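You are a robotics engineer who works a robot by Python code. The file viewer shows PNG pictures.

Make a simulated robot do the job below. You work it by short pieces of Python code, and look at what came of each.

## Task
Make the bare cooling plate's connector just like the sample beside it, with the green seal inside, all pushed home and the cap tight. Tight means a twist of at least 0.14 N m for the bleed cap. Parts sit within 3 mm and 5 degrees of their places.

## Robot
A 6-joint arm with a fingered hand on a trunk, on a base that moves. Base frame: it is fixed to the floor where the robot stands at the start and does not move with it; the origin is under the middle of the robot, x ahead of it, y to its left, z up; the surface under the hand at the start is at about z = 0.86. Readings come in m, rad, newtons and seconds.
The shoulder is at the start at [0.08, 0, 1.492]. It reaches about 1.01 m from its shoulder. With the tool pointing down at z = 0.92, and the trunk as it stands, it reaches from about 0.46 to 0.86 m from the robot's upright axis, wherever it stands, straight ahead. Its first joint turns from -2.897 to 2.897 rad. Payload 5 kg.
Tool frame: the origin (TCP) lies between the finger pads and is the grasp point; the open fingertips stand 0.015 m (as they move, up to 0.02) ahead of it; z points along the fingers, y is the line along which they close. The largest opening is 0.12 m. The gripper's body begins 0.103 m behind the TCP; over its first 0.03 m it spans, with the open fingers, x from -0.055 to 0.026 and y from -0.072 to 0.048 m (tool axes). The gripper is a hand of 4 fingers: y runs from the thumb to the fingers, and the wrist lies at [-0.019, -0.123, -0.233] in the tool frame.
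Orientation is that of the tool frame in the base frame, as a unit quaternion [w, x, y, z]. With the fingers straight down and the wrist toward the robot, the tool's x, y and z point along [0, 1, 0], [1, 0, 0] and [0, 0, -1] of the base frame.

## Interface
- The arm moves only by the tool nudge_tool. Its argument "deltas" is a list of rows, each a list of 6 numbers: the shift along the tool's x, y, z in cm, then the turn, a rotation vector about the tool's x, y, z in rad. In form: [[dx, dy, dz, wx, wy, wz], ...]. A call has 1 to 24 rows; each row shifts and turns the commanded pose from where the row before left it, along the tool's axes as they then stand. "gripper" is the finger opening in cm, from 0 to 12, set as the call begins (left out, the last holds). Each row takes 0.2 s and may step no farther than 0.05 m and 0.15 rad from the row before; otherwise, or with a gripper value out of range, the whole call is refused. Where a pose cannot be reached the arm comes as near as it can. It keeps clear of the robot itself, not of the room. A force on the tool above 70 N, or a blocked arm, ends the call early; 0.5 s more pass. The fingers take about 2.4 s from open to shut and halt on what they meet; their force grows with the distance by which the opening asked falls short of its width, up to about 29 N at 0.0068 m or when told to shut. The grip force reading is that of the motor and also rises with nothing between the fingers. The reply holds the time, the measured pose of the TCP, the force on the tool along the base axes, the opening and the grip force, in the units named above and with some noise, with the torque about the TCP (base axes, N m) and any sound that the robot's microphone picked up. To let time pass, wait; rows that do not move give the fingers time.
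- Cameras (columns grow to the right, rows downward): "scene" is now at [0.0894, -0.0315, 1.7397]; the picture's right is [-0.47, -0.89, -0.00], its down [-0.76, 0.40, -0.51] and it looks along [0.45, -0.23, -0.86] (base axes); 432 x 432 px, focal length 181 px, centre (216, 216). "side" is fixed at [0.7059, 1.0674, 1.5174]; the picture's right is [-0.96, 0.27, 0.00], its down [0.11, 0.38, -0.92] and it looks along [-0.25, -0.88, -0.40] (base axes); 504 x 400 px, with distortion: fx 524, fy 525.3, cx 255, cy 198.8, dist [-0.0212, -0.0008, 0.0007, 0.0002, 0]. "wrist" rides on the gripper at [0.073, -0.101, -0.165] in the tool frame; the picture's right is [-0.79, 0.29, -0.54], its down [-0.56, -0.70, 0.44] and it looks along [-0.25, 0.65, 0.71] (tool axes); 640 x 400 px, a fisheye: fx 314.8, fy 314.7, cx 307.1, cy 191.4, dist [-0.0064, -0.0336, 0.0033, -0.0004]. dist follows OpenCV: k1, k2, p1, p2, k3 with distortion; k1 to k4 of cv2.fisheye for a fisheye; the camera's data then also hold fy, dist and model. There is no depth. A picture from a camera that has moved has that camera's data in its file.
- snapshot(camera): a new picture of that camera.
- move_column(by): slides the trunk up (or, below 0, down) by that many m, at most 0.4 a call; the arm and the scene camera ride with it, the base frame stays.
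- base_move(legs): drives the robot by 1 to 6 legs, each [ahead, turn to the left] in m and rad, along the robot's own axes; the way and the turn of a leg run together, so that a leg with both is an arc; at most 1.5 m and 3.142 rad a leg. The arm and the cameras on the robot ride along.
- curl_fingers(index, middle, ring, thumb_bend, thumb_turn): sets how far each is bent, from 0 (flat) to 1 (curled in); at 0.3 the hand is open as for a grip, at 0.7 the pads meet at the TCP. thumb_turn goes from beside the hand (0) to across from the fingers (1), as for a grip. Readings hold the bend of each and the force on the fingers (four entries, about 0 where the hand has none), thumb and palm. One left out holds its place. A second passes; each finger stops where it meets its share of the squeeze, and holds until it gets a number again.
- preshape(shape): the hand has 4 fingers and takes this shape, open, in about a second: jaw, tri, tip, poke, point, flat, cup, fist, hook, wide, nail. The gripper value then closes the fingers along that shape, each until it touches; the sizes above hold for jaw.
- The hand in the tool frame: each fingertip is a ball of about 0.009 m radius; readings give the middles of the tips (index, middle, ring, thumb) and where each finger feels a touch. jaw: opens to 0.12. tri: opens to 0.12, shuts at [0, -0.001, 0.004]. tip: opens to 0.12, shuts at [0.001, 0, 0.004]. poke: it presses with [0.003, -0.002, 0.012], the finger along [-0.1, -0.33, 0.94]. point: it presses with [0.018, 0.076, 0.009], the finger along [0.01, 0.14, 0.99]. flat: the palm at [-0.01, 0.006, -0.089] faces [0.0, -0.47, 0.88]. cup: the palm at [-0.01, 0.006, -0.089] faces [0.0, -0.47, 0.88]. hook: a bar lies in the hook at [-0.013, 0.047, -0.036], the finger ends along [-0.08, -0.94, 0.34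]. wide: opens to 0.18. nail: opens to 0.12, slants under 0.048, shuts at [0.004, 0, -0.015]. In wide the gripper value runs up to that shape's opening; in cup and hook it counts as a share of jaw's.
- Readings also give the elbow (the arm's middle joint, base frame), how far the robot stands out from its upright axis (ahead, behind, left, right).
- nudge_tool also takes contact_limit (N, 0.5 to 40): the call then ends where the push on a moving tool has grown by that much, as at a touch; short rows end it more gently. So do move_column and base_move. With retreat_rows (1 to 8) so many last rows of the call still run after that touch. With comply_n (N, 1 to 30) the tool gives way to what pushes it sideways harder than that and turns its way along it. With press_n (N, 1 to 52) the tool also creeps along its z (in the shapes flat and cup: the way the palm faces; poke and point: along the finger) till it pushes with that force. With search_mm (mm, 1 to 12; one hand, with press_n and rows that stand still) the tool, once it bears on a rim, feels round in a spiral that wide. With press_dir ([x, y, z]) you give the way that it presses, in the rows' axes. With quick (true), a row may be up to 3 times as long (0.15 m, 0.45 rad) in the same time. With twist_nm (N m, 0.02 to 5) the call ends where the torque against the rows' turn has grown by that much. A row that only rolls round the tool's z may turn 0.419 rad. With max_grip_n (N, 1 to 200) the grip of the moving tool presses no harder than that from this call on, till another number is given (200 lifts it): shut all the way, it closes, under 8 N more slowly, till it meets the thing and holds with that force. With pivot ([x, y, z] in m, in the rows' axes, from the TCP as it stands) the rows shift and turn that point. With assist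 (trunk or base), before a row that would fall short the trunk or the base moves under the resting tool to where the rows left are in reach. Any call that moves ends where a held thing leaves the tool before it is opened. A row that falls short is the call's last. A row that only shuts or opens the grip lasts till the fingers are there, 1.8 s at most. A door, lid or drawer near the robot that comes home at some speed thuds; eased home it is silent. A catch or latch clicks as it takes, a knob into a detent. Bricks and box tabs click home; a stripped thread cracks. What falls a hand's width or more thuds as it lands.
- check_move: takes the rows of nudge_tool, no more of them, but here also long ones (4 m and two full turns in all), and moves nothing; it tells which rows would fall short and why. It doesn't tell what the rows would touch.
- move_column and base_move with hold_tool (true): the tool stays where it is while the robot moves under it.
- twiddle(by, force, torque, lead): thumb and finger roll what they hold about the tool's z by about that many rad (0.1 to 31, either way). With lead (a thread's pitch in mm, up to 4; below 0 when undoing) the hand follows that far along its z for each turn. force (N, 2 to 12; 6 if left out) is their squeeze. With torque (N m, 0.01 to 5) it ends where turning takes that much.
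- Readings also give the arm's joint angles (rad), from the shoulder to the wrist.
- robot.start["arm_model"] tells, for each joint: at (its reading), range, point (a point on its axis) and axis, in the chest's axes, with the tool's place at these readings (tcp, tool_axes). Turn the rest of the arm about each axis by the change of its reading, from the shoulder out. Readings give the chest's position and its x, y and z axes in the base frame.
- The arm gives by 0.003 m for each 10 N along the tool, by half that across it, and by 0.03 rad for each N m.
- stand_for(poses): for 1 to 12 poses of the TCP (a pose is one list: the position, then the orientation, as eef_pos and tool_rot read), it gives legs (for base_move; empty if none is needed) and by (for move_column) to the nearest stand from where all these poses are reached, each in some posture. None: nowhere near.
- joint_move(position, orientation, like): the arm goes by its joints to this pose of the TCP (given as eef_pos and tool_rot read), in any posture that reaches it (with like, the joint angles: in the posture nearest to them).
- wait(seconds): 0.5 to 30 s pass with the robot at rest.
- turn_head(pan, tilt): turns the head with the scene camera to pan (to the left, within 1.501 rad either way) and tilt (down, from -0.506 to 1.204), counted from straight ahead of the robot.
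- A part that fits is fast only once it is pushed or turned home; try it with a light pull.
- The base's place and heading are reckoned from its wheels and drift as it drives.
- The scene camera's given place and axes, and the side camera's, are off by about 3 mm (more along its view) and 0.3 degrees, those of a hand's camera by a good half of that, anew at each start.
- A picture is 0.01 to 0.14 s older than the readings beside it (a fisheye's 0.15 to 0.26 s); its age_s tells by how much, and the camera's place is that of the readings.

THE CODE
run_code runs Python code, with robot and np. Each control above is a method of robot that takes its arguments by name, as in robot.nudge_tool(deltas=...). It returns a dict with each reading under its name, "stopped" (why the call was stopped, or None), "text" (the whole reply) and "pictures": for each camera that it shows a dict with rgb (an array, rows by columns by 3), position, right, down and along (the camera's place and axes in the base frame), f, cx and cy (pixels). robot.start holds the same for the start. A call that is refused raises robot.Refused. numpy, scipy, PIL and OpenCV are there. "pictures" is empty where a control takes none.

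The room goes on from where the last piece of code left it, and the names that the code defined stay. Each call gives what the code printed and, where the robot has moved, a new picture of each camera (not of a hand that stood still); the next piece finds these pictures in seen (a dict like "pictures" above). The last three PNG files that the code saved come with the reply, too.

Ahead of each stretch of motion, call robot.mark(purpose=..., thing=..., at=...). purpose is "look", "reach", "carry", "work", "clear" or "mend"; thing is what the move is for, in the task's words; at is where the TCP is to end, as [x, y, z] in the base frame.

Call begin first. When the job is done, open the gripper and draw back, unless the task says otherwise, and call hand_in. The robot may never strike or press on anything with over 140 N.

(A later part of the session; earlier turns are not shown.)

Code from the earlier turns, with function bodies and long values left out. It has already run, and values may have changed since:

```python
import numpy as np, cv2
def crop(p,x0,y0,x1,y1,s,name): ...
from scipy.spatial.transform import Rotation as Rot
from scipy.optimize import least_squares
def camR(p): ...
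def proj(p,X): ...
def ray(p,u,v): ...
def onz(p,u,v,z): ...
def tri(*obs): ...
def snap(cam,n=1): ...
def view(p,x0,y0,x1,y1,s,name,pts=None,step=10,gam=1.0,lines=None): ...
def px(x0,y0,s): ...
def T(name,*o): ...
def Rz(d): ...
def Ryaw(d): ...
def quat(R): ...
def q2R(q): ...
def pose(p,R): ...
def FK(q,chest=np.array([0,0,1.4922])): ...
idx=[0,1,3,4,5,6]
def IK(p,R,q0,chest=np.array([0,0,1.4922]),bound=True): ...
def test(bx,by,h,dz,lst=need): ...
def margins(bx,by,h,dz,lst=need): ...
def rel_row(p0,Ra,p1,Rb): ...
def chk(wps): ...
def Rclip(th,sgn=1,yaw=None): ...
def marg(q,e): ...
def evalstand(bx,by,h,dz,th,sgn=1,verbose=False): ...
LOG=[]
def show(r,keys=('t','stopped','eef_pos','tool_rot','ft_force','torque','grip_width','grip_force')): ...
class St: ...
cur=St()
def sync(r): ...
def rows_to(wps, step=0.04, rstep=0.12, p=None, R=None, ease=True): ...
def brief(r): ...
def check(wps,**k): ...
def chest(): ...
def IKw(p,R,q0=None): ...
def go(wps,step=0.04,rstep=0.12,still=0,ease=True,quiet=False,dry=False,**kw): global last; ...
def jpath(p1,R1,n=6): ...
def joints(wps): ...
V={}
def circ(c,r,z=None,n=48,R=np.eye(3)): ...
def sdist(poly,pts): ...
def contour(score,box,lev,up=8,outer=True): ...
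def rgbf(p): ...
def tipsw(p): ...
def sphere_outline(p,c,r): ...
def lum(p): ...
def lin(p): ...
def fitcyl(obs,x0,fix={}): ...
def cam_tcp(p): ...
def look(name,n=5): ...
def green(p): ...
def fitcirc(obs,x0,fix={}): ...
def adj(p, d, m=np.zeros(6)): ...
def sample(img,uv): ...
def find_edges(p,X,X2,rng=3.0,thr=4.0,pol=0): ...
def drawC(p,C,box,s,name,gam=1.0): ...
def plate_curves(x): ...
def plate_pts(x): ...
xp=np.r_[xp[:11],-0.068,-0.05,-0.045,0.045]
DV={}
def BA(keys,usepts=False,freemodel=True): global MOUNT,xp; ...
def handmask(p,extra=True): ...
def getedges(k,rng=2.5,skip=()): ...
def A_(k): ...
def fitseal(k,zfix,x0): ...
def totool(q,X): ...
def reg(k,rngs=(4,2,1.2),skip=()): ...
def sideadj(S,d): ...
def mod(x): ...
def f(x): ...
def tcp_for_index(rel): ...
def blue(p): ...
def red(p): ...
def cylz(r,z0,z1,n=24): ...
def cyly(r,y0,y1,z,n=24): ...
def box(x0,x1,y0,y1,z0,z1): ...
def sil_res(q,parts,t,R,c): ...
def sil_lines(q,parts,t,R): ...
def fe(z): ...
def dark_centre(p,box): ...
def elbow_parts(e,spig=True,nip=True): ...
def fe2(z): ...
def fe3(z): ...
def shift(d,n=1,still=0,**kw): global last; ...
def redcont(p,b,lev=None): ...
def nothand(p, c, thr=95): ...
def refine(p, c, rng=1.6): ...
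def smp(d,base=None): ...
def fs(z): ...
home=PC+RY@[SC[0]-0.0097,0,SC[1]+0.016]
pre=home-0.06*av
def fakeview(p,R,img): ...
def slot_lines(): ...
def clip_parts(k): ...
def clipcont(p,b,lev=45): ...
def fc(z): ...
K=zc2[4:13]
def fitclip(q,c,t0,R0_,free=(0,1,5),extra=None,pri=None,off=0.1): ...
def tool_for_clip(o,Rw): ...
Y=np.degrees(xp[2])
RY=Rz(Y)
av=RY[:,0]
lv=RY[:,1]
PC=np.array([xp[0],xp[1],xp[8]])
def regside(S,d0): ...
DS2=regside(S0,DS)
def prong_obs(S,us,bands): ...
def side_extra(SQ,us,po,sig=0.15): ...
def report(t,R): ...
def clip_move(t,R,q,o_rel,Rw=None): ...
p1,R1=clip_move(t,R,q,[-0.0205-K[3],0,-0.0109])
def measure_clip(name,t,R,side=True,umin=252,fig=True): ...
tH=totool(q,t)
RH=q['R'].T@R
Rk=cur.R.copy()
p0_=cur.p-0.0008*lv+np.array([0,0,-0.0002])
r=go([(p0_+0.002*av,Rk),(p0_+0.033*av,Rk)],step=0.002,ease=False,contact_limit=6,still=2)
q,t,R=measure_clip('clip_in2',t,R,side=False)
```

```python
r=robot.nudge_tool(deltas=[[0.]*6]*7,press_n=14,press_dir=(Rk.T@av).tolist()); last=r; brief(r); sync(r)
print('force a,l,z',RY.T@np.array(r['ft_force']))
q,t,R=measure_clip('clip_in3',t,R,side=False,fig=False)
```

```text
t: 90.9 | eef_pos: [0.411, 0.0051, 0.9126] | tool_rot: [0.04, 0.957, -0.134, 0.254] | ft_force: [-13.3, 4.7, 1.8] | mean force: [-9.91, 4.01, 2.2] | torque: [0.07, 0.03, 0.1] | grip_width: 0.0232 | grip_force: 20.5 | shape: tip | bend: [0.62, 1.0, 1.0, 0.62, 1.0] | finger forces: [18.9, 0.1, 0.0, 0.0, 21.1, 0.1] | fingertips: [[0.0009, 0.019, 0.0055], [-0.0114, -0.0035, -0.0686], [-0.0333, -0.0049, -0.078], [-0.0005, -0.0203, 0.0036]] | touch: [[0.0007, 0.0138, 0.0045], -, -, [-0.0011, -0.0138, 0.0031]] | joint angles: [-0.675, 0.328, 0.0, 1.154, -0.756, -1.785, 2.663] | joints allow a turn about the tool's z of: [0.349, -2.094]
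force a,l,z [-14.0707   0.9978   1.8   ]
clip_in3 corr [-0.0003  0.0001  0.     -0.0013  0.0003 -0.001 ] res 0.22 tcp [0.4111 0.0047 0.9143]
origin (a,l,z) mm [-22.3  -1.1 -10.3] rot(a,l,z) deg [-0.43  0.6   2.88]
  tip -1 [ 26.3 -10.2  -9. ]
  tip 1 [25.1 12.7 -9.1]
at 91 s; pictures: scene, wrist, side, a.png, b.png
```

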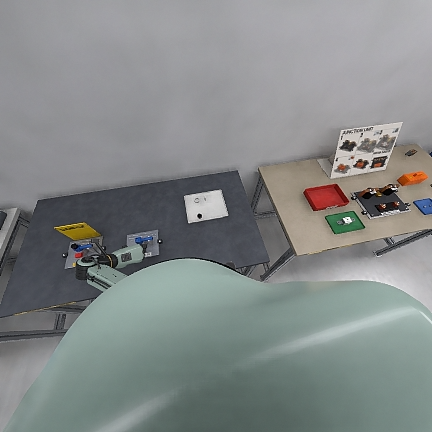

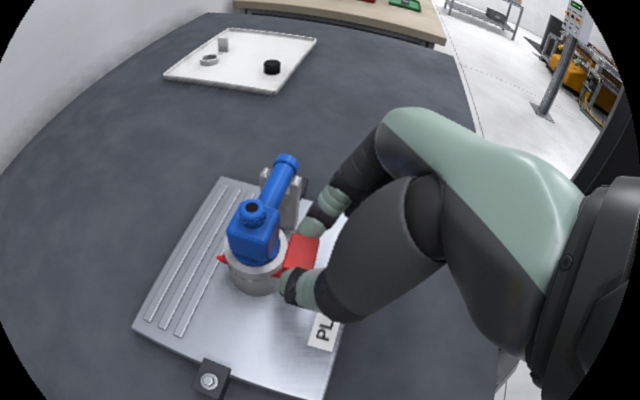

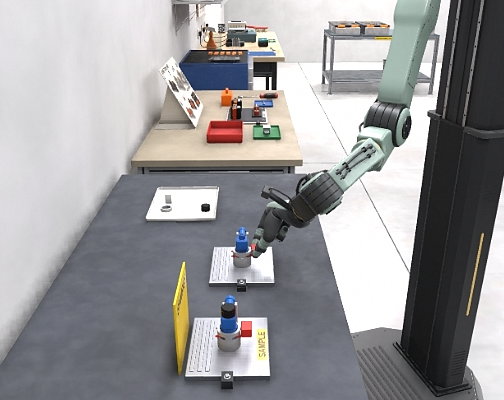

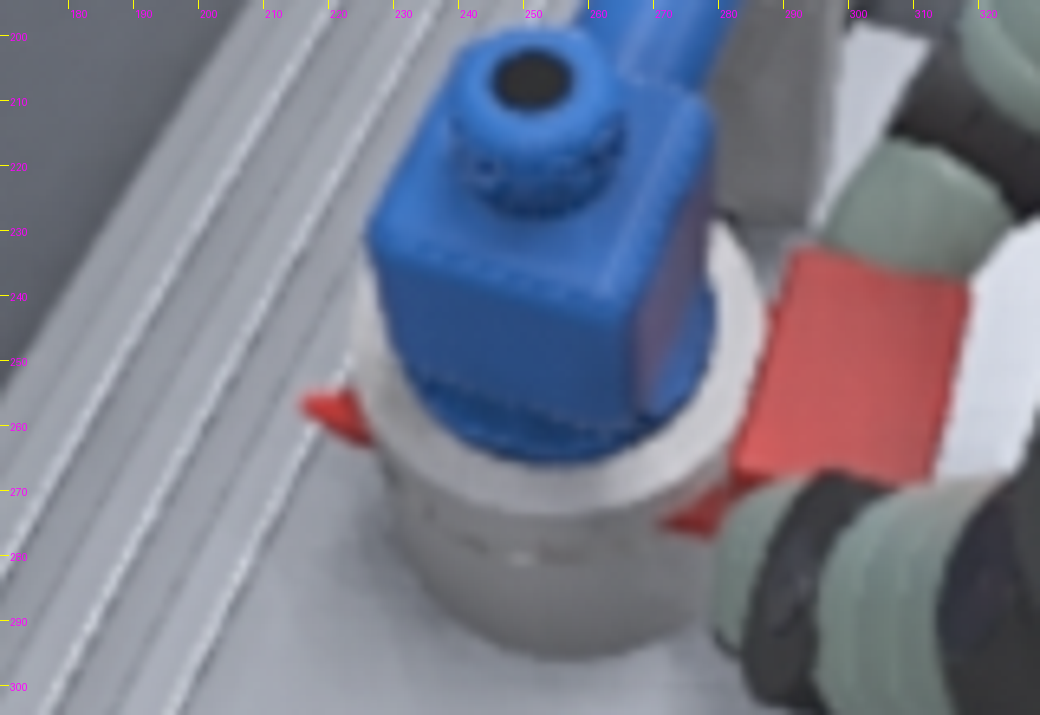

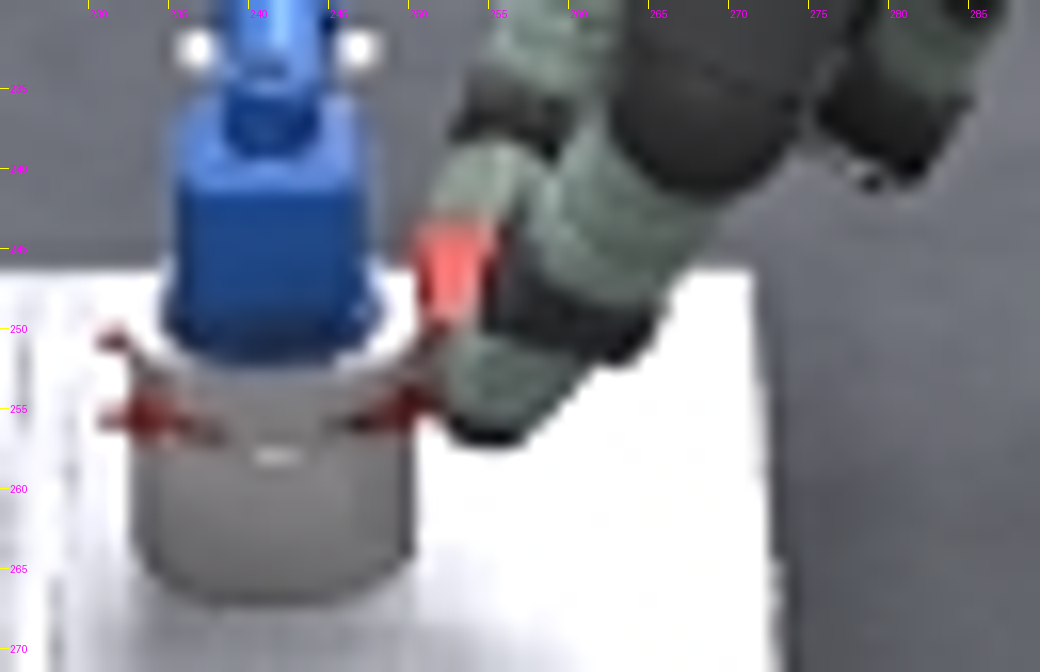

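```python
cur.R=Rk
r=shift(-0.0026*av+0.0014*lv+[0,0,-0.0003],n=2,still=2,max_grip_n=26,gripper=0); cur.R=Rk
print('force a,l,z',RY.T@np.array(r['mean force']))
q,t,R=measure_clip('clip_in4',t,R,side=False,fig=False)
r=robot.nudge_tool(deltas=[[0.]*6]*8,press_n=22,press_dir=(Rk.T@av).tolist()); last=r; brief(r); sync(r)
print('force a,l,z',RY.T@np.array(r['ft_force']))
q,t,R=measure_clip('clip_in5',t,R,side=False,fig=False)
```

```text
t: 92.2 | eef_pos: [0.4187, 0.0052, 0.9155] | tool_rot: [0.039, 0.956, -0.13, 0.259] | ft_force: [7.5, 1.2, 8.8] | mean force: [4.12, 1.04, 9.3] | torque: [-0.16, 0.11, 0.34] | grip_width: 0.0216 | grip_force: 26.0 | shape: tip | bend: [0.67, 1.0, 1.0, 0.62, 1.0] | finger forces: [29.8, 0.0, 0.0, 0.0, 23.3, 0.1] | fingertips: [[0.0036, 0.0146, 0.0032], [-0.0112, -0.0029, -0.0698], [-0.0333, -0.0049, -0.078], [0.0023, -0.0238, 0.0036]] | touch: [[-0.0005, 0.0129, 0.0032], -, -, [0.0007, -0.0153, 0.0036]] | joint angles: [-0.675, 0.335, 0.0, 1.148, -0.766, -1.777, 2.66] | joints allow a turn about the tool's z of: [0.349, -2.094]
force a,l,z [3.6957 2.0972 9.3   ]
clip_in4 corr [ 0.0002 -0.0003  0.0006 -0.0017 -0.0008 -0.0019] res 0.27 tcp [0.4187 0.006  0.9169]
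origin (a,l,z) mm [-9.  -1.7 -3.8] rot(a,l,z) deg [-0.04  0.69 -1.56]
  tip -1 [ 38.7 -14.5  -2.6]
  tip 1 [39.3  8.5 -2.6]
t: 94.3 | eef_pos: [0.4195, 0.0003, 0.9118] | tool_rot: [0.044, 0.957, -0.136, 0.251] | ft_force: [-20.1, 2.1, -0.2] | mean force: [-13.39, 2.92, -0.11] | torque: [0.03, 0.06, -0.13] | grip_width: 0.0098 | grip_force: 14.2 | shape: tip | bend: [0.67, 0.97, 0.99, 0.68, 1.0] | finger forces: [14.8, 0.1, 0.0, 0.1, 10.2, 0.0] | fingertips: [[0.0017, 0.0129, 0.0037], [-0.0121, -0.0038, -0.0629], [-0.0325, -0.0071, -0.072], [-0.0064, -0.0078, 0.0009]] | touch: [[0.0064, 0.0084, 0.0059], -, -, [0.001, -0.0044, 0.0038]] | joint angles: [-0.656, 0.351, 0.0, 1.11, -0.756, -1.768, 2.662] | joints allow a turn about the tool's z of: [0.349, -2.094]
force a,l,z [-19.9356  -3.3153  -0.2   ]
clip_in5 corr [-0.0009  0.0011  0.0004 -0.0005  0.     -0.0006] res 0.24 tcp [0.4202 0.0004 0.9123]
Traceback (most recent call last):
  File "code69", line 8, in <module>
    q,t,R=measure_clip('clip_in5',t,R,side=False,fig=False)
          ~~~~~~~~~~~~^^^^^^^^^^^^^^^^^^^^^^^^^^^^^^^^^^^^^
  File "code65", line 12, in measure_clip
    c=clipcont(q,(205,215,325,290),50); c=c[~((c[:,0]>270)&(c[:,1]>260))]
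  File "code59", line 9, in clipcont
    c=refine(p,contour(red(p),b,lev)); return c
               ~~~~~~~^^^^^^^^^^^^^^
  File "code16", line 15, in contour
    c=max(cs,key=cv2.contourArea)[:,0,:].astype(float)
      ~~~^^^^^^^^^^^^^^^^^^^^^^^^
ValueError: max() iterable argument is empty
at 94 s; pictures: scene, wrist, side, a.png, b.png
```

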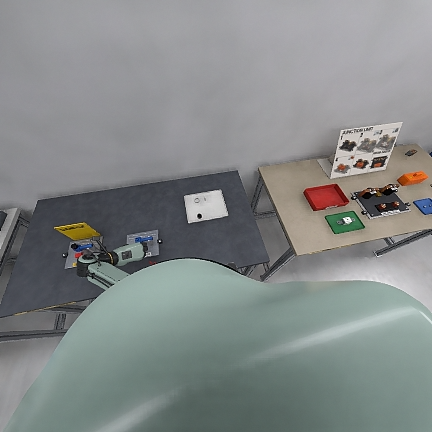

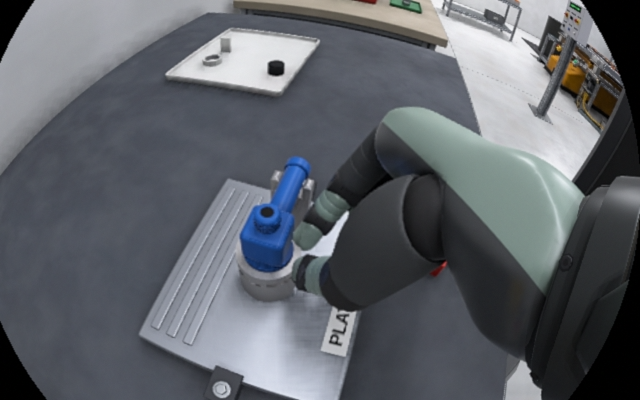

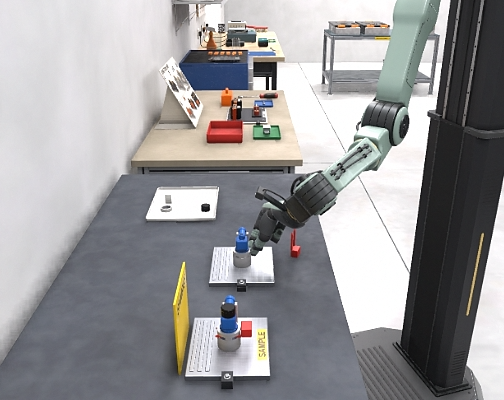

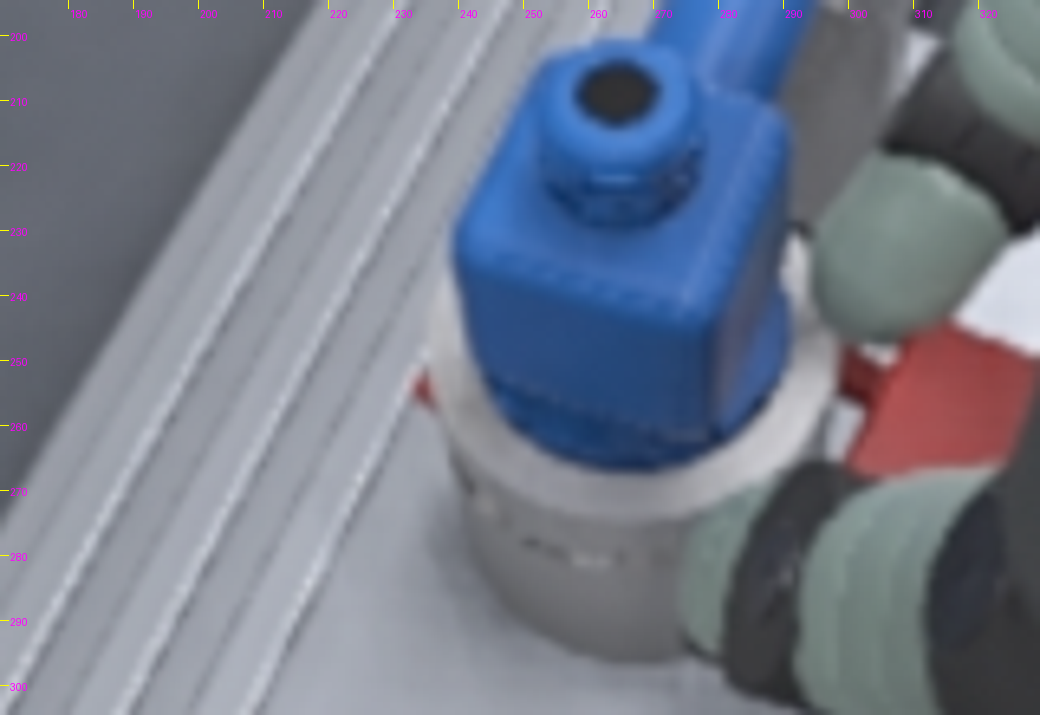

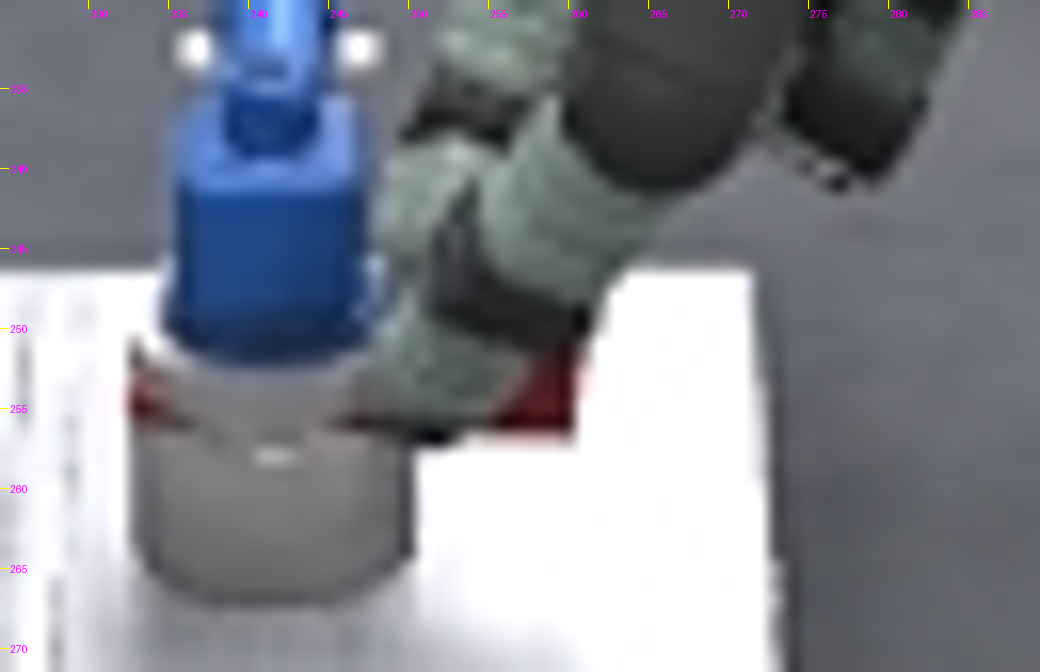

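```python
S=snap('side',8); view(S,228,210,320,275,11,'a.png',step=5)
W=snap('wrist',5); view(W,400,230,480,310,10,'b.png',gam=0.8)
print(onz(sideadj(S,DS2),295,254,0.861))
```

```text
[ 0.2973 -0.0298  0.861 ]
at 94 s; pictures: a.png, b.png
```

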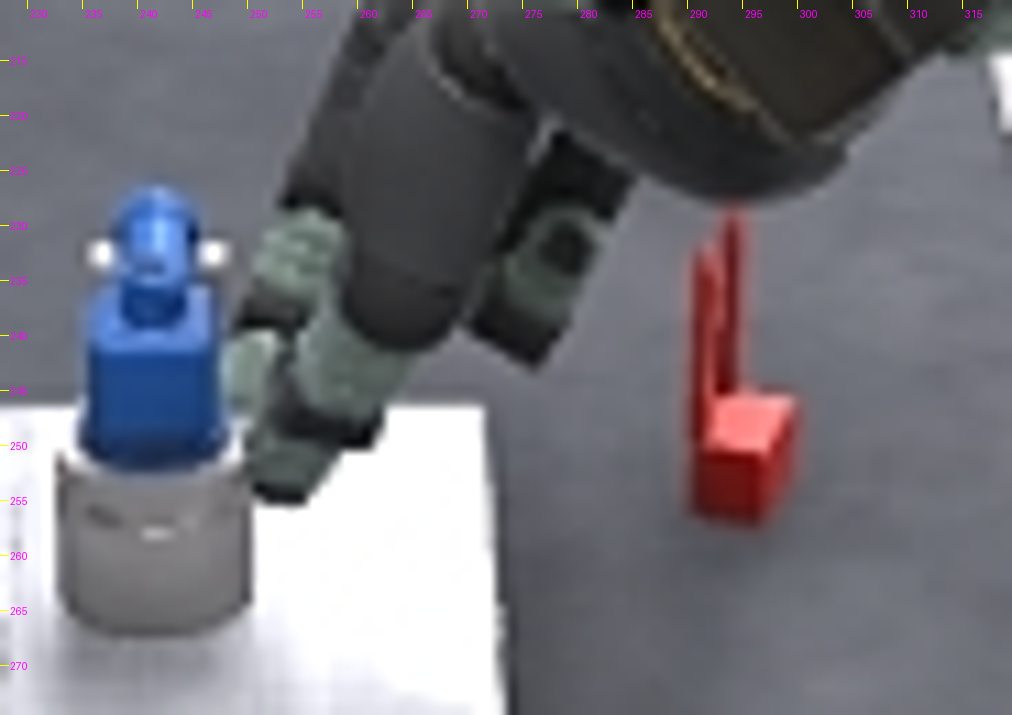

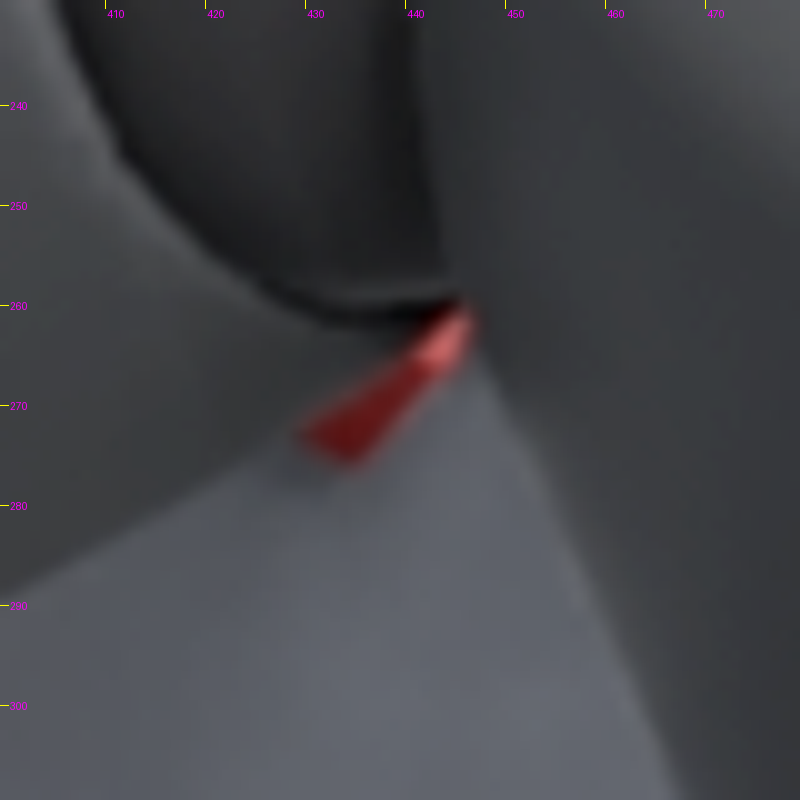

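```python
SQ=sideadj(S,DS2)
c=contour(red(SQ),(286,226,303,261),55); c=c[c[:,1]>229.5]
def Rstand(yaw): return Rz(yaw)@Rot.from_euler('y',-90,degrees=True).as_matrix()
ZT=0.861
def fst(x): return sil_res(SQ,clip_parts(K),np.array([x[0],x[1],ZT+K[0]]),Rstand(np.degrees(x[2])),c)-0.2
s=least_squares(fst,[0.305,-0.033,np.radians(Y-18)],loss='soft_l1',f_scale=0.3,x_scale=1e-3); xs_=s.x; print(xs_[:2],np.degrees(xs_[2]),np.median(abs(s.fun)))
tS=np.array([xs_[0],xs_[1],ZT+K[0]]); RS=Rstand(np.degrees(xs_[2])); yS=np.degrees(xs_[2])
view(SQ,275,220,315,265,20,'a.png',lines=sil_lines(SQ,clip_parts(K),tS,RS))
ctrS=tS+RS@[-0.006,0,K[2]/2]; print(ctrS,RY.T@(ctrS-PC))
c_,A=chest()
for sgn in (-1,1):
  for dz in (0.012,-0.06,-0.14):
    for th in (-30,-15,0,15,30,45):
        R=Rclip(th,sgn,yS); qq,e=IK(A.T@(ctrS+[0,0,0.003]-c_-[0,0,dz]),A.T@R,np.array([-0.5,0.2,0,1.5,0.6*sgn,-1.6,-1.0 if sgn>0 else 2.6]),np.zeros(3))
        print(sgn,dz,th,np.round(qq[idx],2),round(e,3))
```

```text
[ 0.3044 -0.0362] -30.82186502012945 0.19166808376774042
[ 0.2969 -0.0318  0.8743] [-0.1343 -0.068  -0.0367]
-1 0.012 -30 [-0.33  0.58  0.61 -0.09 -2.01  2.26] 0.012
-1 0.012 -15 [-0.41  0.42  0.93 -0.2  -2.01  2.42] 0.022
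-1 0.012 0 [-0.52  0.27  1.19 -0.33 -2.01  2.57] 0.012
-1 0.012 15 [-0.63  0.2   1.27 -0.47 -1.99  2.76] 0.0
-1 0.012 30 [-0.75  0.17  1.23 -0.62 -1.93  2.98] 0.0
-1 0.012 45 [-0.79  0.12  1.28 -0.78 -1.91  3.  ] 0.045
-1 -0.06 -30 [-0.33  0.81  0.28 -0.09 -2.01  2.26] 0.055
-1 -0.06 -15 [-0.41  0.65  0.58 -0.2  -2.01  2.43] 0.08
-1 -0.06 0 [-0.5   0.22  1.36 -0.38 -2.01  2.5 ] 0.071
-1 -0.06 15 [-0.61  0.14  1.48 -0.53 -2.01  2.66] 0.048
-1 -0.06 30 [-0.73  0.11  1.47 -0.69 -2.01  2.85] 0.028
-1 -0.06 45 [-0.83  0.1   1.42 -0.85 -2.01  3.  ] 0.017
-1 -0.14 -30 [-0.32  1.01  0.03 -0.09 -2.01  2.26] 0.088
-1 -0.14 -15 [-0.41  1.02  0.03 -0.18 -1.97  2.47] 0.116
-1 -0.14 0 [-0.48  0.11  1.67 -0.44 -2.01  2.39] 0.129
-1 -0.14 15 [-0.59  0.06  1.74 -0.61 -2.01  2.52] 0.099
-1 -0.14 30 [-0.7   0.04  1.73 -0.78 -2.01  2.68] 0.074
-1 -0.14 45 [-0.81  0.04  1.65 -0.94 -2.01  2.86] 0.053
1 0.012 -30 [ 0.12  0.13  1.28  0.79 -1.58 -1.03] 0.0
1 0.012 -15 [ 0.06 -0.01  1.53  0.69 -1.44 -1.06] 0.0
1 0.012 0 [-0.02 -0.14  1.7   0.57 -1.24 -1.1 ] 0.0
1 0.012 15 [-0.14 -0.26  1.8   0.41 -0.97 -1.1 ] 0.0
1 0.012 30 [-0.31 -0.35  1.81  0.15 -0.67 -0.97] 0.0
1 0.012 45 [-0.5  -0.4   1.75 -0.47 -0.43 -0.47] 0.0
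1 -0.06 -30 [ 0.12  0.1   1.53  0.81 -1.73 -0.87] 0.0
1 -0.06 -15 [ 0.06 -0.02  1.75  0.68 -1.6  -0.93] 0.0
1 -0.06 0 [-0.02 -0.14  1.92  0.54 -1.42 -0.98] 0.0
1 -0.06 15 [-0.14 -0.26  2.02  0.37 -1.17 -1.01] 0.0
1 -0.06 30 [-0.31 -0.37  2.04  0.12 -0.87 -0.93] 0.0
1 -0.06 45 [-0.5  -0.44  1.99 -0.33 -0.62 -0.62] 0.0
1 -0.14 -30 [ 0.12  0.12  1.75  0.85 -1.89 -0.69] 0.0
1 -0.14 -15 [ 0.06  0.02  1.95  0.7  -1.78 -0.78] 0.0
1 -0.14 0 [-0.02 -0.1   2.11  0.53 -1.62 -0.86] 0.0
1 -0.14 15 [-0.14 -0.22  2.22  0.34 -1.4  -0.92] 0.0
1 -0.14 30 [-0.31 -0.35  2.26  0.11 -1.12 -0.9 ] 0.0
1 -0.14 45 [-0.5  -0.44  2.22 -0.26 -0.84 -0.72] 0.0
at 94 s; pictures: a.png
```

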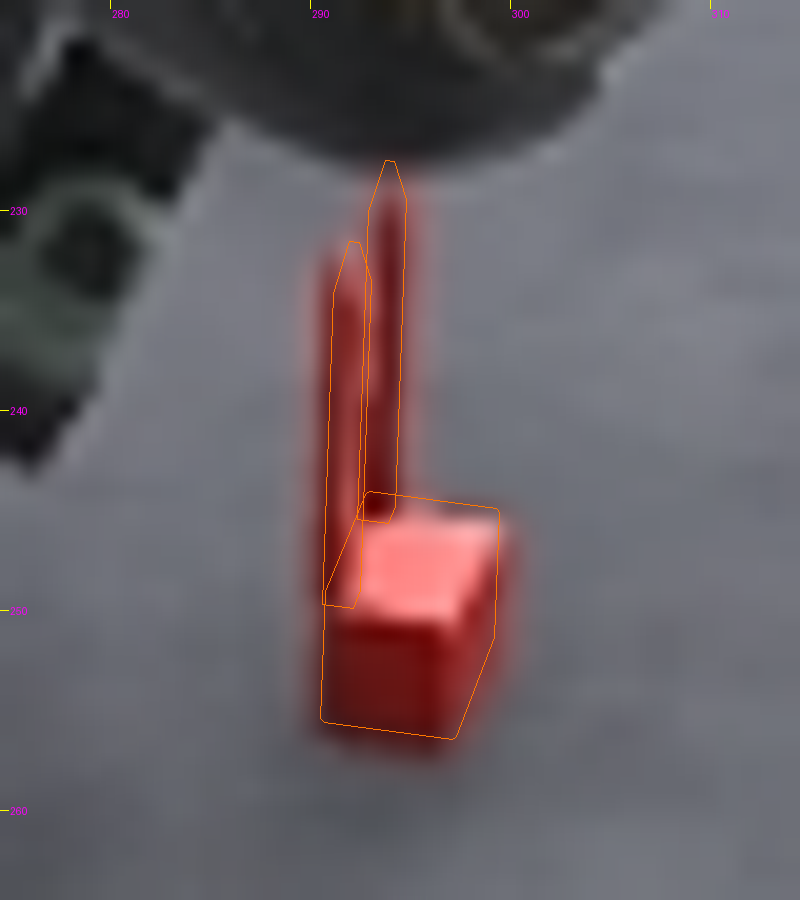

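```python
def marg2(q,e):
    if e>1e-3: return -e*10
    return min(q[1]+0.25,2.0-abs(q[5]),2.56-q[3],(q[3]-0.45)*0.6,3.0-abs(q[6]))
aS=Rz(yS)[:,0]; lS=Rz(yS)[:,1]
lie=np.array([0.2969,-0.0318,0.878])+0.017*aS
LP=[('over',ctrS+[0,0,0.075],Rclip(30,-1,yS+20)),('behind',ctrS-0.012*aS+[0,0,0.05],Rclip(33,-1,yS+10)),('lie',lie,Rclip(36,-1,yS)),('liehi',lie+[0,0,0.04],Rclip(36,-1,yS+5)),('pre',pre+[0,0,0.005],Rclip(23,-1)),('home',home,Rclip(23,-1)),('push',home-0.03*av+0.029*lv,Rclip(23,-1))]
c_,A=chest()
for h,d in [(0,0),(30,0),(45,0),(60,0),(90,0),(60,0.06),(75,0.06),(90,0.06),(90,0.12),(75,0.12)]:
    Ah=Rz(h)@A; cb=c_+d*Ah[:,0]+[0,0,0.01]; out=[]
    for nm,p,R in LP:
        qq,e=IK(Ah.T@(p-cb),Ah.T@R,np.array([-0.5+np.radians(h),0.2,0,1.5,-0.6,-1.6,2.6]),np.zeros(3)); out.append((nm,round(float(marg2(qq,e)),2)))
    print(h,d,out)
```

```text
0 0 [('over', 0.07), ('behind', 0.02), ('lie', -0.09), ('liehi', 0.05), ('pre', 0.09), ('home', 0.2), ('push', 0.16)]
30 0 [('over', 0.14), ('behind', 0.08), ('lie', 0.03), ('liehi', 0.11), ('pre', 0.13), ('home', 0.24), ('push', 0.19)]
45 0 [('over', 0.18), ('behind', 0.12), ('lie', 0.07), ('liehi', 0.15), ('pre', 0.16), ('home', 0.27), ('push', 0.22)]
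60 0 [('over', 0.21), ('behind', 0.16), ('lie', 0.1), ('liehi', 0.19), ('pre', 0.19), ('home', 0.3), ('push', 0.25)]
90 0 [('over', 0.28), ('behind', 0.22), ('lie', 0.12), ('liehi', 0.25), ('pre', 0.26), ('home', 0.31), ('push', 0.32)]
60 0.06 [('over', 0.08), ('behind', 0.13), ('lie', 0.17), ('liehi', 0.2), ('pre', 0.2), ('home', 0.3), ('push', 0.24)]
75 0.06 [('over', 0.14), ('behind', 0.19), ('lie', 0.21), ('liehi', 0.26), ('pre', 0.26), ('home', 0.36), ('push', 0.3)]
90 0.06 [('over', 0.22), ('behind', 0.26), ('lie', 0.23), ('liehi', 0.34), ('pre', 0.31), ('home', 0.38), ('push', 0.36)]
90 0.12 [('over', 0.18), ('behind', 0.21), ('lie', 0.33), ('liehi', 0.29), ('pre', 0.37), ('home', 0.43), ('push', 0.41)]
75 0.12 [('over', 0.06), ('behind', 0.1), ('lie', 0.24), ('liehi', 0.17), ('pre', 0.32), ('home', 0.4), ('push', 0.34)]
at 94 s; pictures: none, as the robot has not moved
```

```python
Rpu=Rclip(28,-1,yS+7)
beh=np.r_[ctrS[:2],0.918]-0.016*aS
robot.mark(purpose='mend',thing='red clip',at=(beh+0.038*aS).tolist())
cur.R=Rk
r=shift(-0.024*av+[0,0,0.003],n=4,still=1,gripper=0.6,max_grip_n=20); cur.R=q2R(r['tool_rot'])
p=cur.p.copy()
wp=[(p-0.012*av+[0,0,0.03],Rk),(p-0.045*av-0.025*lv+[0,0,0.042],Rclip(30,-1,Y)),(np.r_[beh[:2],0.954]+0.004*aS,Rclip(30,-1,yS+16)),(beh+[0,0,0.02],Rclip(28,-1,yS+10)),(beh,Rpu)]
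joints(wp+[(beh+0.038*aS,Rpu)]); go(wp,step=0.02,dry=True)
```

```text
t: 95.6 | eef_pos: [0.414, 0.0054, 0.9147] | tool_rot: [0.04, 0.956, -0.136, 0.258] | ft_force: [-0.4, 0.1, 0.0] | torque: [0.0, 0.02, 0.01] | grip_width: 0.0034 | grip_force: 0.1 | shape: tip | bend: [0.66, 0.93, 0.95, 0.69, 1.0] | finger forces: [0.1, 0.0, 0.1, 0.1, 0.1, 0.0] | fingertips: [[0.0021, 0.0121, 0.0063], [-0.0108, -0.0043, -0.0566], [-0.0334, -0.0086, -0.0661], [-0.0002, -0.013, 0.0044]] | joint angles: [-0.679, 0.332, 0.0, 1.15, -0.761, -1.789, 2.674] | joints allow a turn about the tool's z of: [0.349, -2.094] | stopped in row 5: the held thing left the tool; the commanded pose is now the measured one
[0.402 0.009 0.945] [-108.4  -28.8   -9.3] [-0.7   0.3   1.29 -0.77 -1.87  2.6 ] 0.0
[ 0.364 -0.007  0.957] [-107.7  -28.8   -8.7] [-0.72  0.19  1.49 -0.79 -1.94  2.56] 0.0
[ 0.287 -0.026  0.954] [-107.   -28.9   -8.4] [-0.82  0.    1.69 -0.78 -2.01  2.6 ] 0.0045
[ 0.283 -0.024  0.938] [-113.3  -26.   -10.7] [-0.79  0.04  1.6  -0.71 -2.01  2.7 ] 0.0154
[ 0.283 -0.024  0.918] [-116.6  -25.4  -12.1] [-0.79  0.07  1.51 -0.68 -2.01  2.78] 0.0101
[ 0.316 -0.043  0.918] [-116.6  -25.4  -12.1] [-0.71  0.11  1.48 -0.71 -1.98  2.71] 0.0
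11 would fall short: row 9 (row 9: joint 5 at its end (1 is at the shoulder); short by 0.015 m and 0.052 rad; no clear posture reaches the last pose from here; it does with the base -0.1 m ahead and 0.0 to the left; it does with the tool turned by [0.209, -0.087, 0.122] rad about the base axes; with assist the robot looks for a place from which the rows are in reach)
fingertips at the last pose, as now bent (base frame): [[0.282, -0.036, 0.914], [0.252, -0.005, 0.963], [0.232, 0.009, 0.961], [0.29, -0.012, 0.915]]
at 96 s; pictures: scene, wrist, side
```

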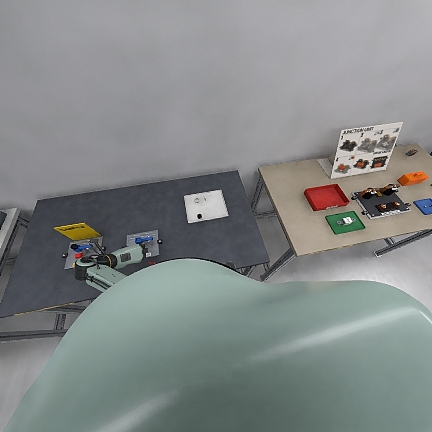

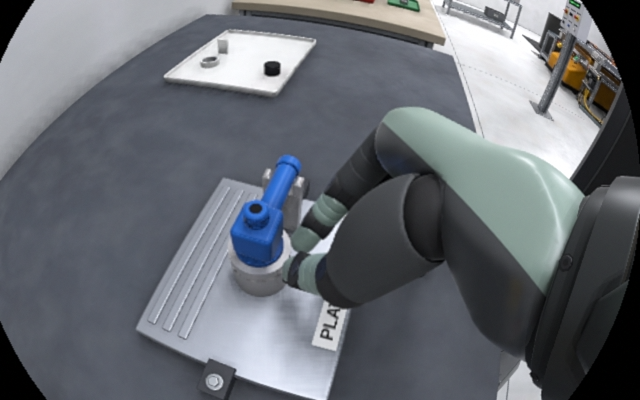

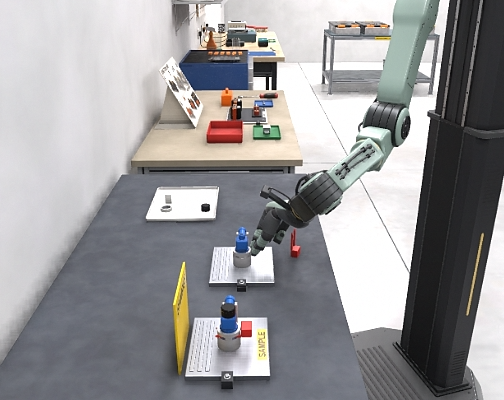

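```python
p=cur.p.copy()
r=go([(p-0.012*av+[0,0,0.008],Rk),(p-0.035*av-0.01*lv+[0,0,0.036],Rk)],step=0.015)
r=robot.base_move(legs=[[0,1.05]],hold_tool=True); last=r; print(r['text']); sync(r)
look('turned')
SD=np.r_[[0.004]*2,0.001,[0.002]*2,0.008]
q=reg('turned',rngs=(7,4,2,1.2)); SD=np.r_[[0.0006]*3,[0.0015]*3]
drawC(q,plate_curves(xp),(100,140,350,390),4,'a.png')
```

```text
rows 5 err mm [-0.1 -0.8  1.2] rot [-0.004 -0.002 -0.005]
t: 97.0 | eef_pos: [0.3775, 0.0043, 0.9519] | tool_rot: [0.041, 0.956, -0.136, 0.258] | ft_force: [-0.2, 0.2, -1.4] | torque: [0.01, -0.01, 0.0] | grip_width: 0.0034 | grip_force: 0.2 | shape: tip | bend: [0.66, 0.93, 0.95, 0.68, 1.0] | finger forces: [0.0, 0.0, 0.1, 0.1, 0.1, 0.0] | fingertips: [[0.0021, 0.0121, 0.0063], [-0.0107, -0.0038, -0.0549], [-0.0338, -0.0079, -0.0653], [-0.0002, -0.013, 0.0044]] | joint angles: [-0.728, 0.241, 0.0, 1.393, -0.78, -1.929, 2.599] | joints allow a turn about the tool's z of: [0.349, -2.269]
t: 106.0
eef_pos: [0.3742, 0.0106, 0.952]
tool_rot: [0.036, 0.957, -0.13, 0.257]
ft_force: [0.0, 0.3, 1.0]
torque: [0.01, -0.03, -0.01]
grip_width: 0.0034
grip_force: 0.1
shape: tip
bend: [0.66, 0.93, 0.95, 0.68, 1.0]
finger forces: [0.1, 0.1, 0.0, 0.1, 0.1, 0.1]
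fingertips: [[0.0021, 0.0121, 0.0063], [-0.0107, -0.0038, -0.0549], [-0.0338, -0.0079, -0.0653], [-0.0002, -0.013, 0.0044]]
joint angles: [0.492, 0.215, 0.0, 1.429, -0.803, -1.813, 2.464]
elbow: [-0.0051, -0.023, 1.1579]
trunk travel left (down, up): [-0.826, 0.014]
robot x, y, heading: [-0.1513, -0.1583, 1.077]
stands out: [0.555, 0.296, 0.338, 0.399]
chest position: [-0.1498, -0.1589, 1.5462]
chest axes: [[0.4775, 0.8786, -0.0001], [-0.8786, 0.4775, 0.0001], [0.0001, 0.0, 1.0]]
head pan, tilt: [-0.483, 1.04]
turned corr [ 0.     -0.003  -0.0002 -0.0025  0.0008 -0.0087] res 0.33 tcp [0.3759 0.0076 0.9522]
at 106 s; pictures: scene, wrist, side, a.png
```

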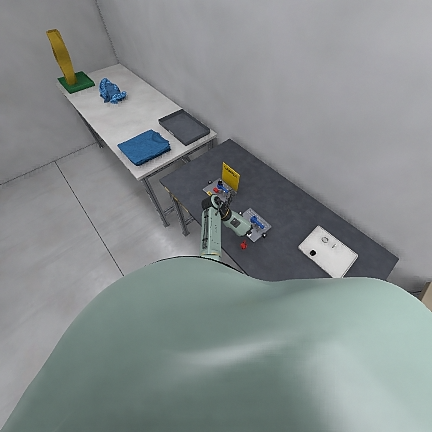

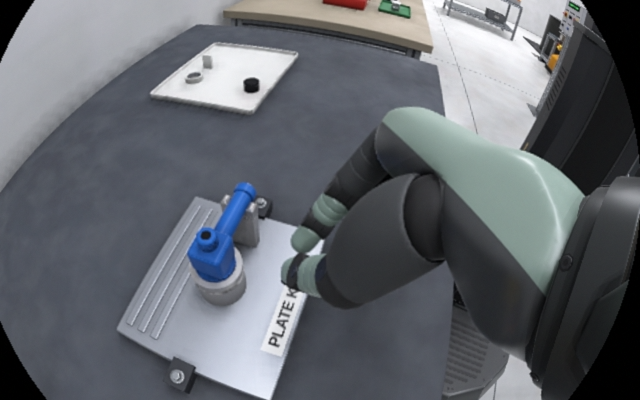

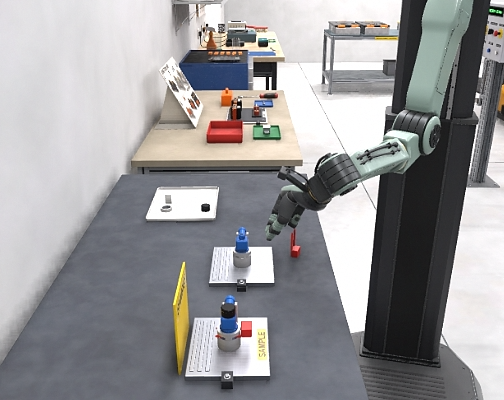

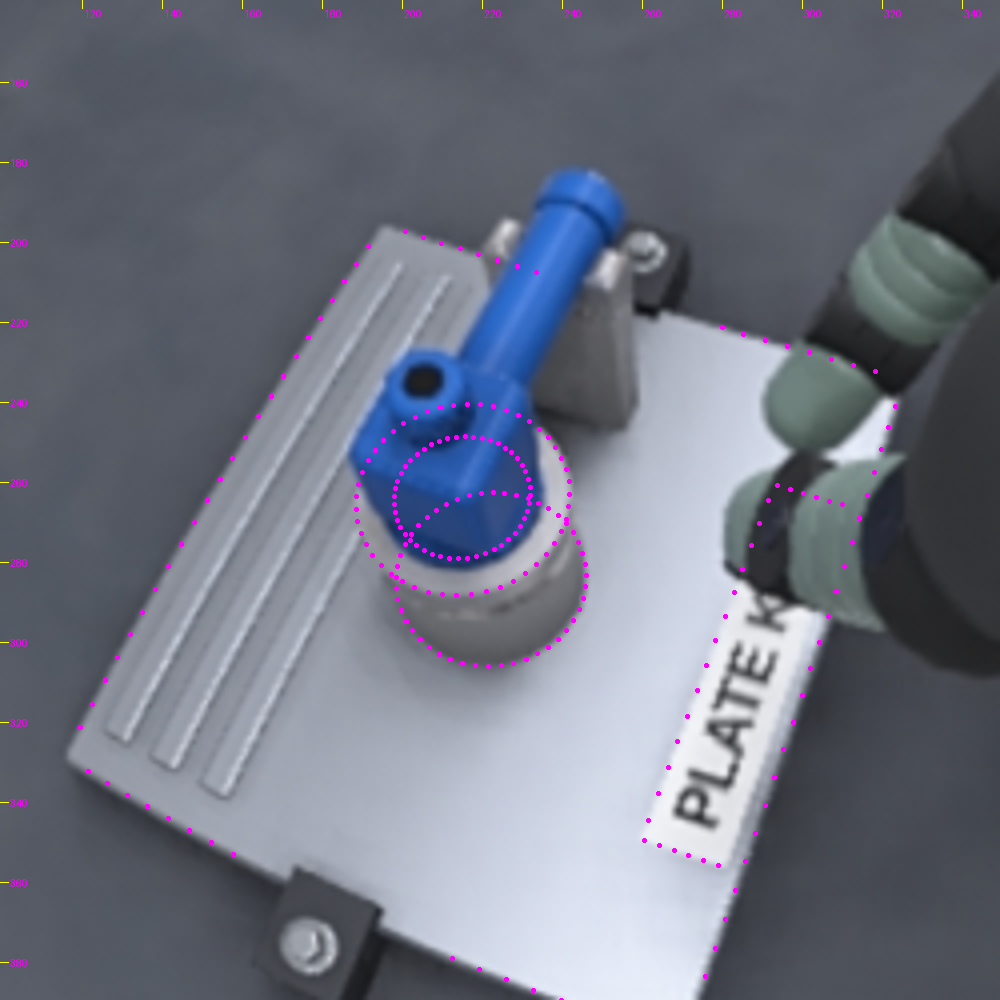

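```python
GB=np.array([-0.15,-0.159,0]); GR=Rz(np.degrees(-0.0062)); GT=np.array([-0.0003,0.0002,0])
def G(p): return GR@(np.array(p,float)-GB)+GB+GT
def sync(r):
    cur.p=G(r['eef_pos']); cur.R=GR@q2R(r['tool_rot'])
def look(name,n=5):
    snap('wrist',2)
    p=snap('wrist',n); t,R=cam_tcp(p); p['tcp'],p['R']=G(t),GR@R; p['tips']=np.array(last['fingertips']); V[name]=p; DV.pop(name,None); return p
def go(wps,step=0.04,rstep=0.12,still=0,ease=True,quiet=False,dry=False,**kw):
    global last
    rows=rows_to(wps,step,rstep,ease=ease)+[[0.]*6]*still
    assert len(rows)<=24,len(rows)
    c=robot.check_move(deltas=rows)['text']
    if dry: print(len(rows),c); return
    if not c.startswith('every row'): raise RuntimeError(c)
    r=robot.nudge_tool(deltas=rows,**kw); last=r; LOG.append(r)
    tp,tR=np.array(wps[-1][0],float),wps[-1][1]
    err=G(r['eef_pos'])-tp; re=Rot.from_matrix(GR@q2R(r['tool_rot'])@tR.T).as_rotvec()
    if r['stopped'] or 'press_n' in kw or 'comply_n' in kw or 'out of reach' in r['text']: sync(r)
    else: cur.p,cur.R=tp,tR
    if not quiet: print('rows',len(rows),'err mm',np.round(err*1000,1),'rot',np.round(re,3)); brief(r)
    return r
sync(last); cur.p=q['tcp'].copy()
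S=snap('side',8); SQ=sideadj(S,DS2); C2=snap('scene',8)
view(C2,230,230,260,260,25,'a.png',step=5,lines=sil_lines(C2,clip_parts(K),tS,RS))
Rpu=Rclip(30,-1,yS)
p=cur.p.copy()
wp=[(np.r_[beh[:2],0.955]+0.008*aS,Rclip(30,-1,yS+5)),(beh+[0,0,0.025],Rpu),(beh+[0,0,0.016],Rpu)]
joints(wp+[(beh,Rpu),(beh+0.038*aS,Rpu)])
r=go(wp,step=0.022,still=1)
look('tip_pre'); q=A_('tip_pre')
view(q,230,190,350,310,8,'b.png',lines=sil_lines(q,clip_parts(K),tS,RS),gam=0.8)
S=snap('side',6); view(S,270,205,330,265,16,'c.png',step=5)
```

```text
[ 0.29  -0.028  0.955] [-119.2  -26.7  -14.1] [ 0.47  0.06  1.63 -0.79 -1.99  2.57] 0.0
[ 0.283 -0.024  0.943] [-124.6  -25.4  -16.5] [ 0.47  0.09  1.56 -0.75 -2.01  2.68] 0.0056
[ 0.283 -0.024  0.934] [-124.6  -25.4  -16.5] [ 0.47  0.09  1.54 -0.74 -2.01  2.7 ] 0.0003
[ 0.283 -0.024  0.918] [-124.6  -25.4  -16.5] [ 0.47  0.1   1.48 -0.73 -1.97  2.74] 0.0
[ 0.316 -0.043  0.918] [-124.6  -25.4  -16.5] [ 0.54  0.14  1.43 -0.75 -1.91  2.68] 0.0
Traceback (most recent call last):
  File "code75", line 30, in <module>
    r=go(wp,step=0.022,still=1)
  File "code75", line 15, in go
    if not c.startswith('every row'): raise RuntimeError(c)
                                      ^^^^^^^^^^^^^^^^^^^^^
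RuntimeError: would fall short: row 6 (row 6: joint 5 at its end (1 is at the shoulder); short by 0.004 m and 0.017 rad; another posture of the arm reaches the last pose; with assist the robot looks for a place from which the rows are in reach)
fingertips at the last pose, as now bent (base frame): [[0.28, -0.033, 0.929], [0.252, 0.002, 0.976], [0.233, 0.017, 0.973], [0.29, -0.01, 0.93]]
at 106 s; pictures: scene, wrist, side, a.png
```

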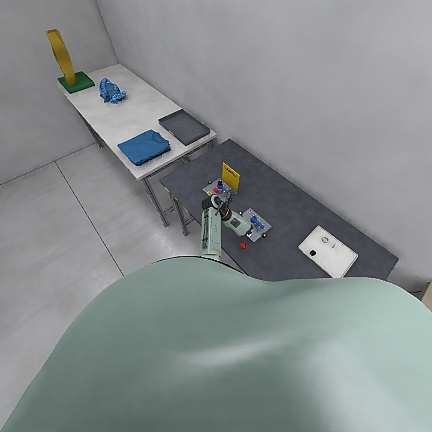

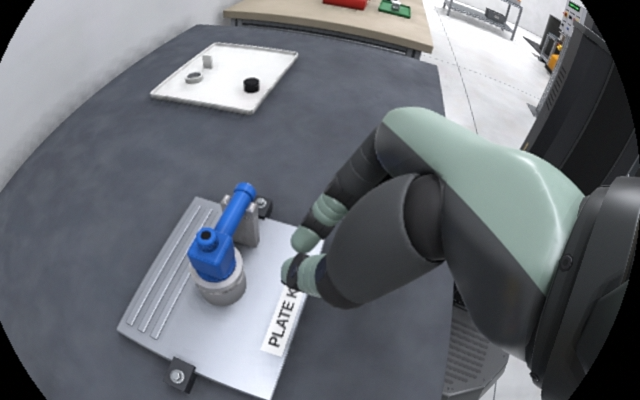

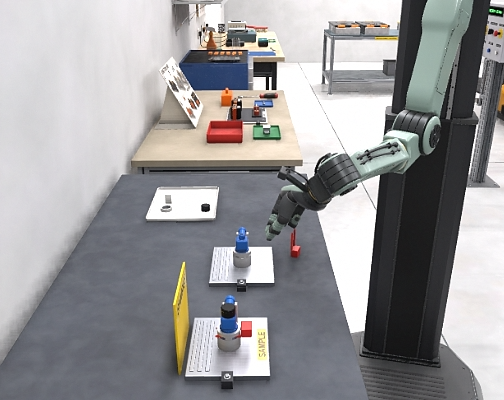

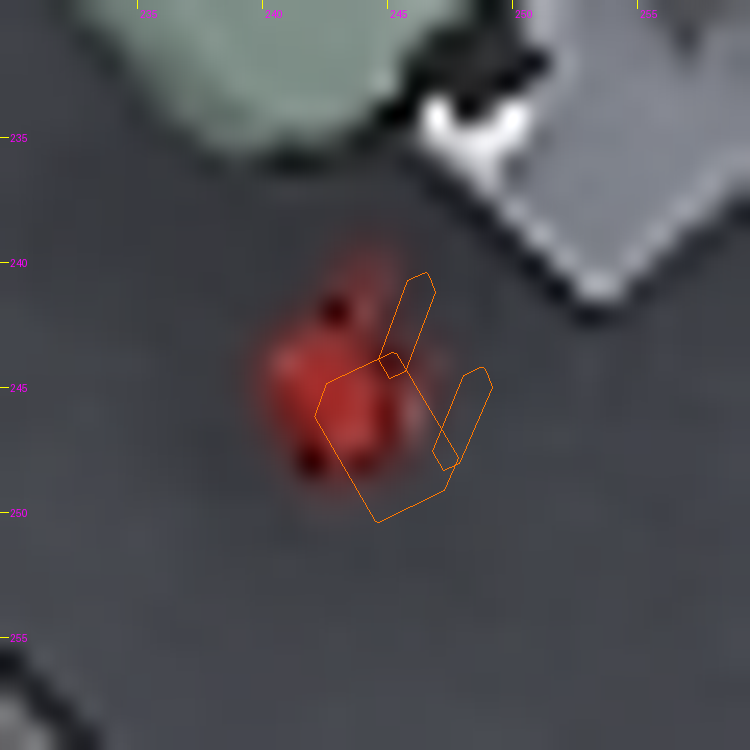

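```python
C2m=dict(C2); C2m['position']=G(C2['position']); C2m['right'],C2m['down'],C2m['along']=camR(C2)@GR.T
print(proj(C2m,plate_pts(xp)['nr']),proj(C2m,ctrS),'seen corner (253.5,241.7) block (242.7,245.6)')
def roll(R,deg,ax): return Rot.from_rotvec(np.radians(deg)*ax).as_matrix()@R
Rpu=roll(Rclip(30,-1,yS+3),7,aS)
wp=[(np.r_[beh[:2],0.955]+0.008*aS,roll(Rclip(30,-1,yS+8),7,aS)),(beh+[0,0,0.026],Rpu),(beh+[0,0,0.016],Rpu)]
joints(wp+[(beh,Rpu),(beh+0.038*aS,Rpu)])
r=go(wp,step=0.022,still=1)
look('tip_pre'); q=A_('tip_pre')
view(q,230,190,350,310,8,'b.png',lines=sil_lines(q,clip_parts(K),tS,RS),gam=0.8)
S=snap('side',6); view(S,270,205,330,265,16,'c.png',step=5)
```

```text
[[254.3964 241.9628]] [[244.5503 246.562 ]] seen corner (253.5,241.7) block (242.7,245.6)
[ 0.29  -0.028  0.955] [-116.6  -31.    -6.9] [ 0.49 -0.01  1.75 -0.73 -1.9   2.57] 0.0
[ 0.283 -0.024  0.944] [-122.2  -29.7   -9.5] [ 0.48  0.02  1.69 -0.7  -1.94  2.67] 0.0
[ 0.283 -0.024  0.934] [-122.2  -29.7   -9.5] [ 0.48  0.02  1.66 -0.69 -1.92  2.69] 0.0
[ 0.283 -0.024  0.918] [-122.2  -29.7   -9.5] [ 0.48  0.02  1.62 -0.68 -1.88  2.72] 0.0
[ 0.316 -0.043  0.918] [-122.2  -29.7   -9.5] [ 0.57  0.06  1.57 -0.69 -1.82  2.66] 0.0
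rows 8 err mm [-1.6  0.3 -1.3] rot [-0.004  0.003 -0.001]
t: 108.1 | eef_pos: [0.281, -0.0208, 0.9327] | tool_rot: [0.007, 0.932, -0.244, 0.267] | ft_force: [-0.1, 0.0, 1.4] | torque: [0.02, 0.02, -0.01] | grip_width: 0.0034 | grip_force: 0.1 | shape: tip | bend: [0.66, 0.93, 0.95, 0.68, 1.0] | finger forces: [0.0, 0.1, 0.0, 0.1, 0.1, 0.0] | fingertips: [[0.0021, 0.0121, 0.0063], [-0.0107, -0.0038, -0.0549], [-0.0338, -0.0079, -0.0653], [-0.0002, -0.013, 0.0044]] | joint angles: [0.469, 0.016, 0.0, 1.66, -0.691, -1.923, 2.698] | joints allow a turn about the tool's z of: [0.349, -1.222]
at 108 s; pictures: scene, wrist, side, b.png, c.png
```

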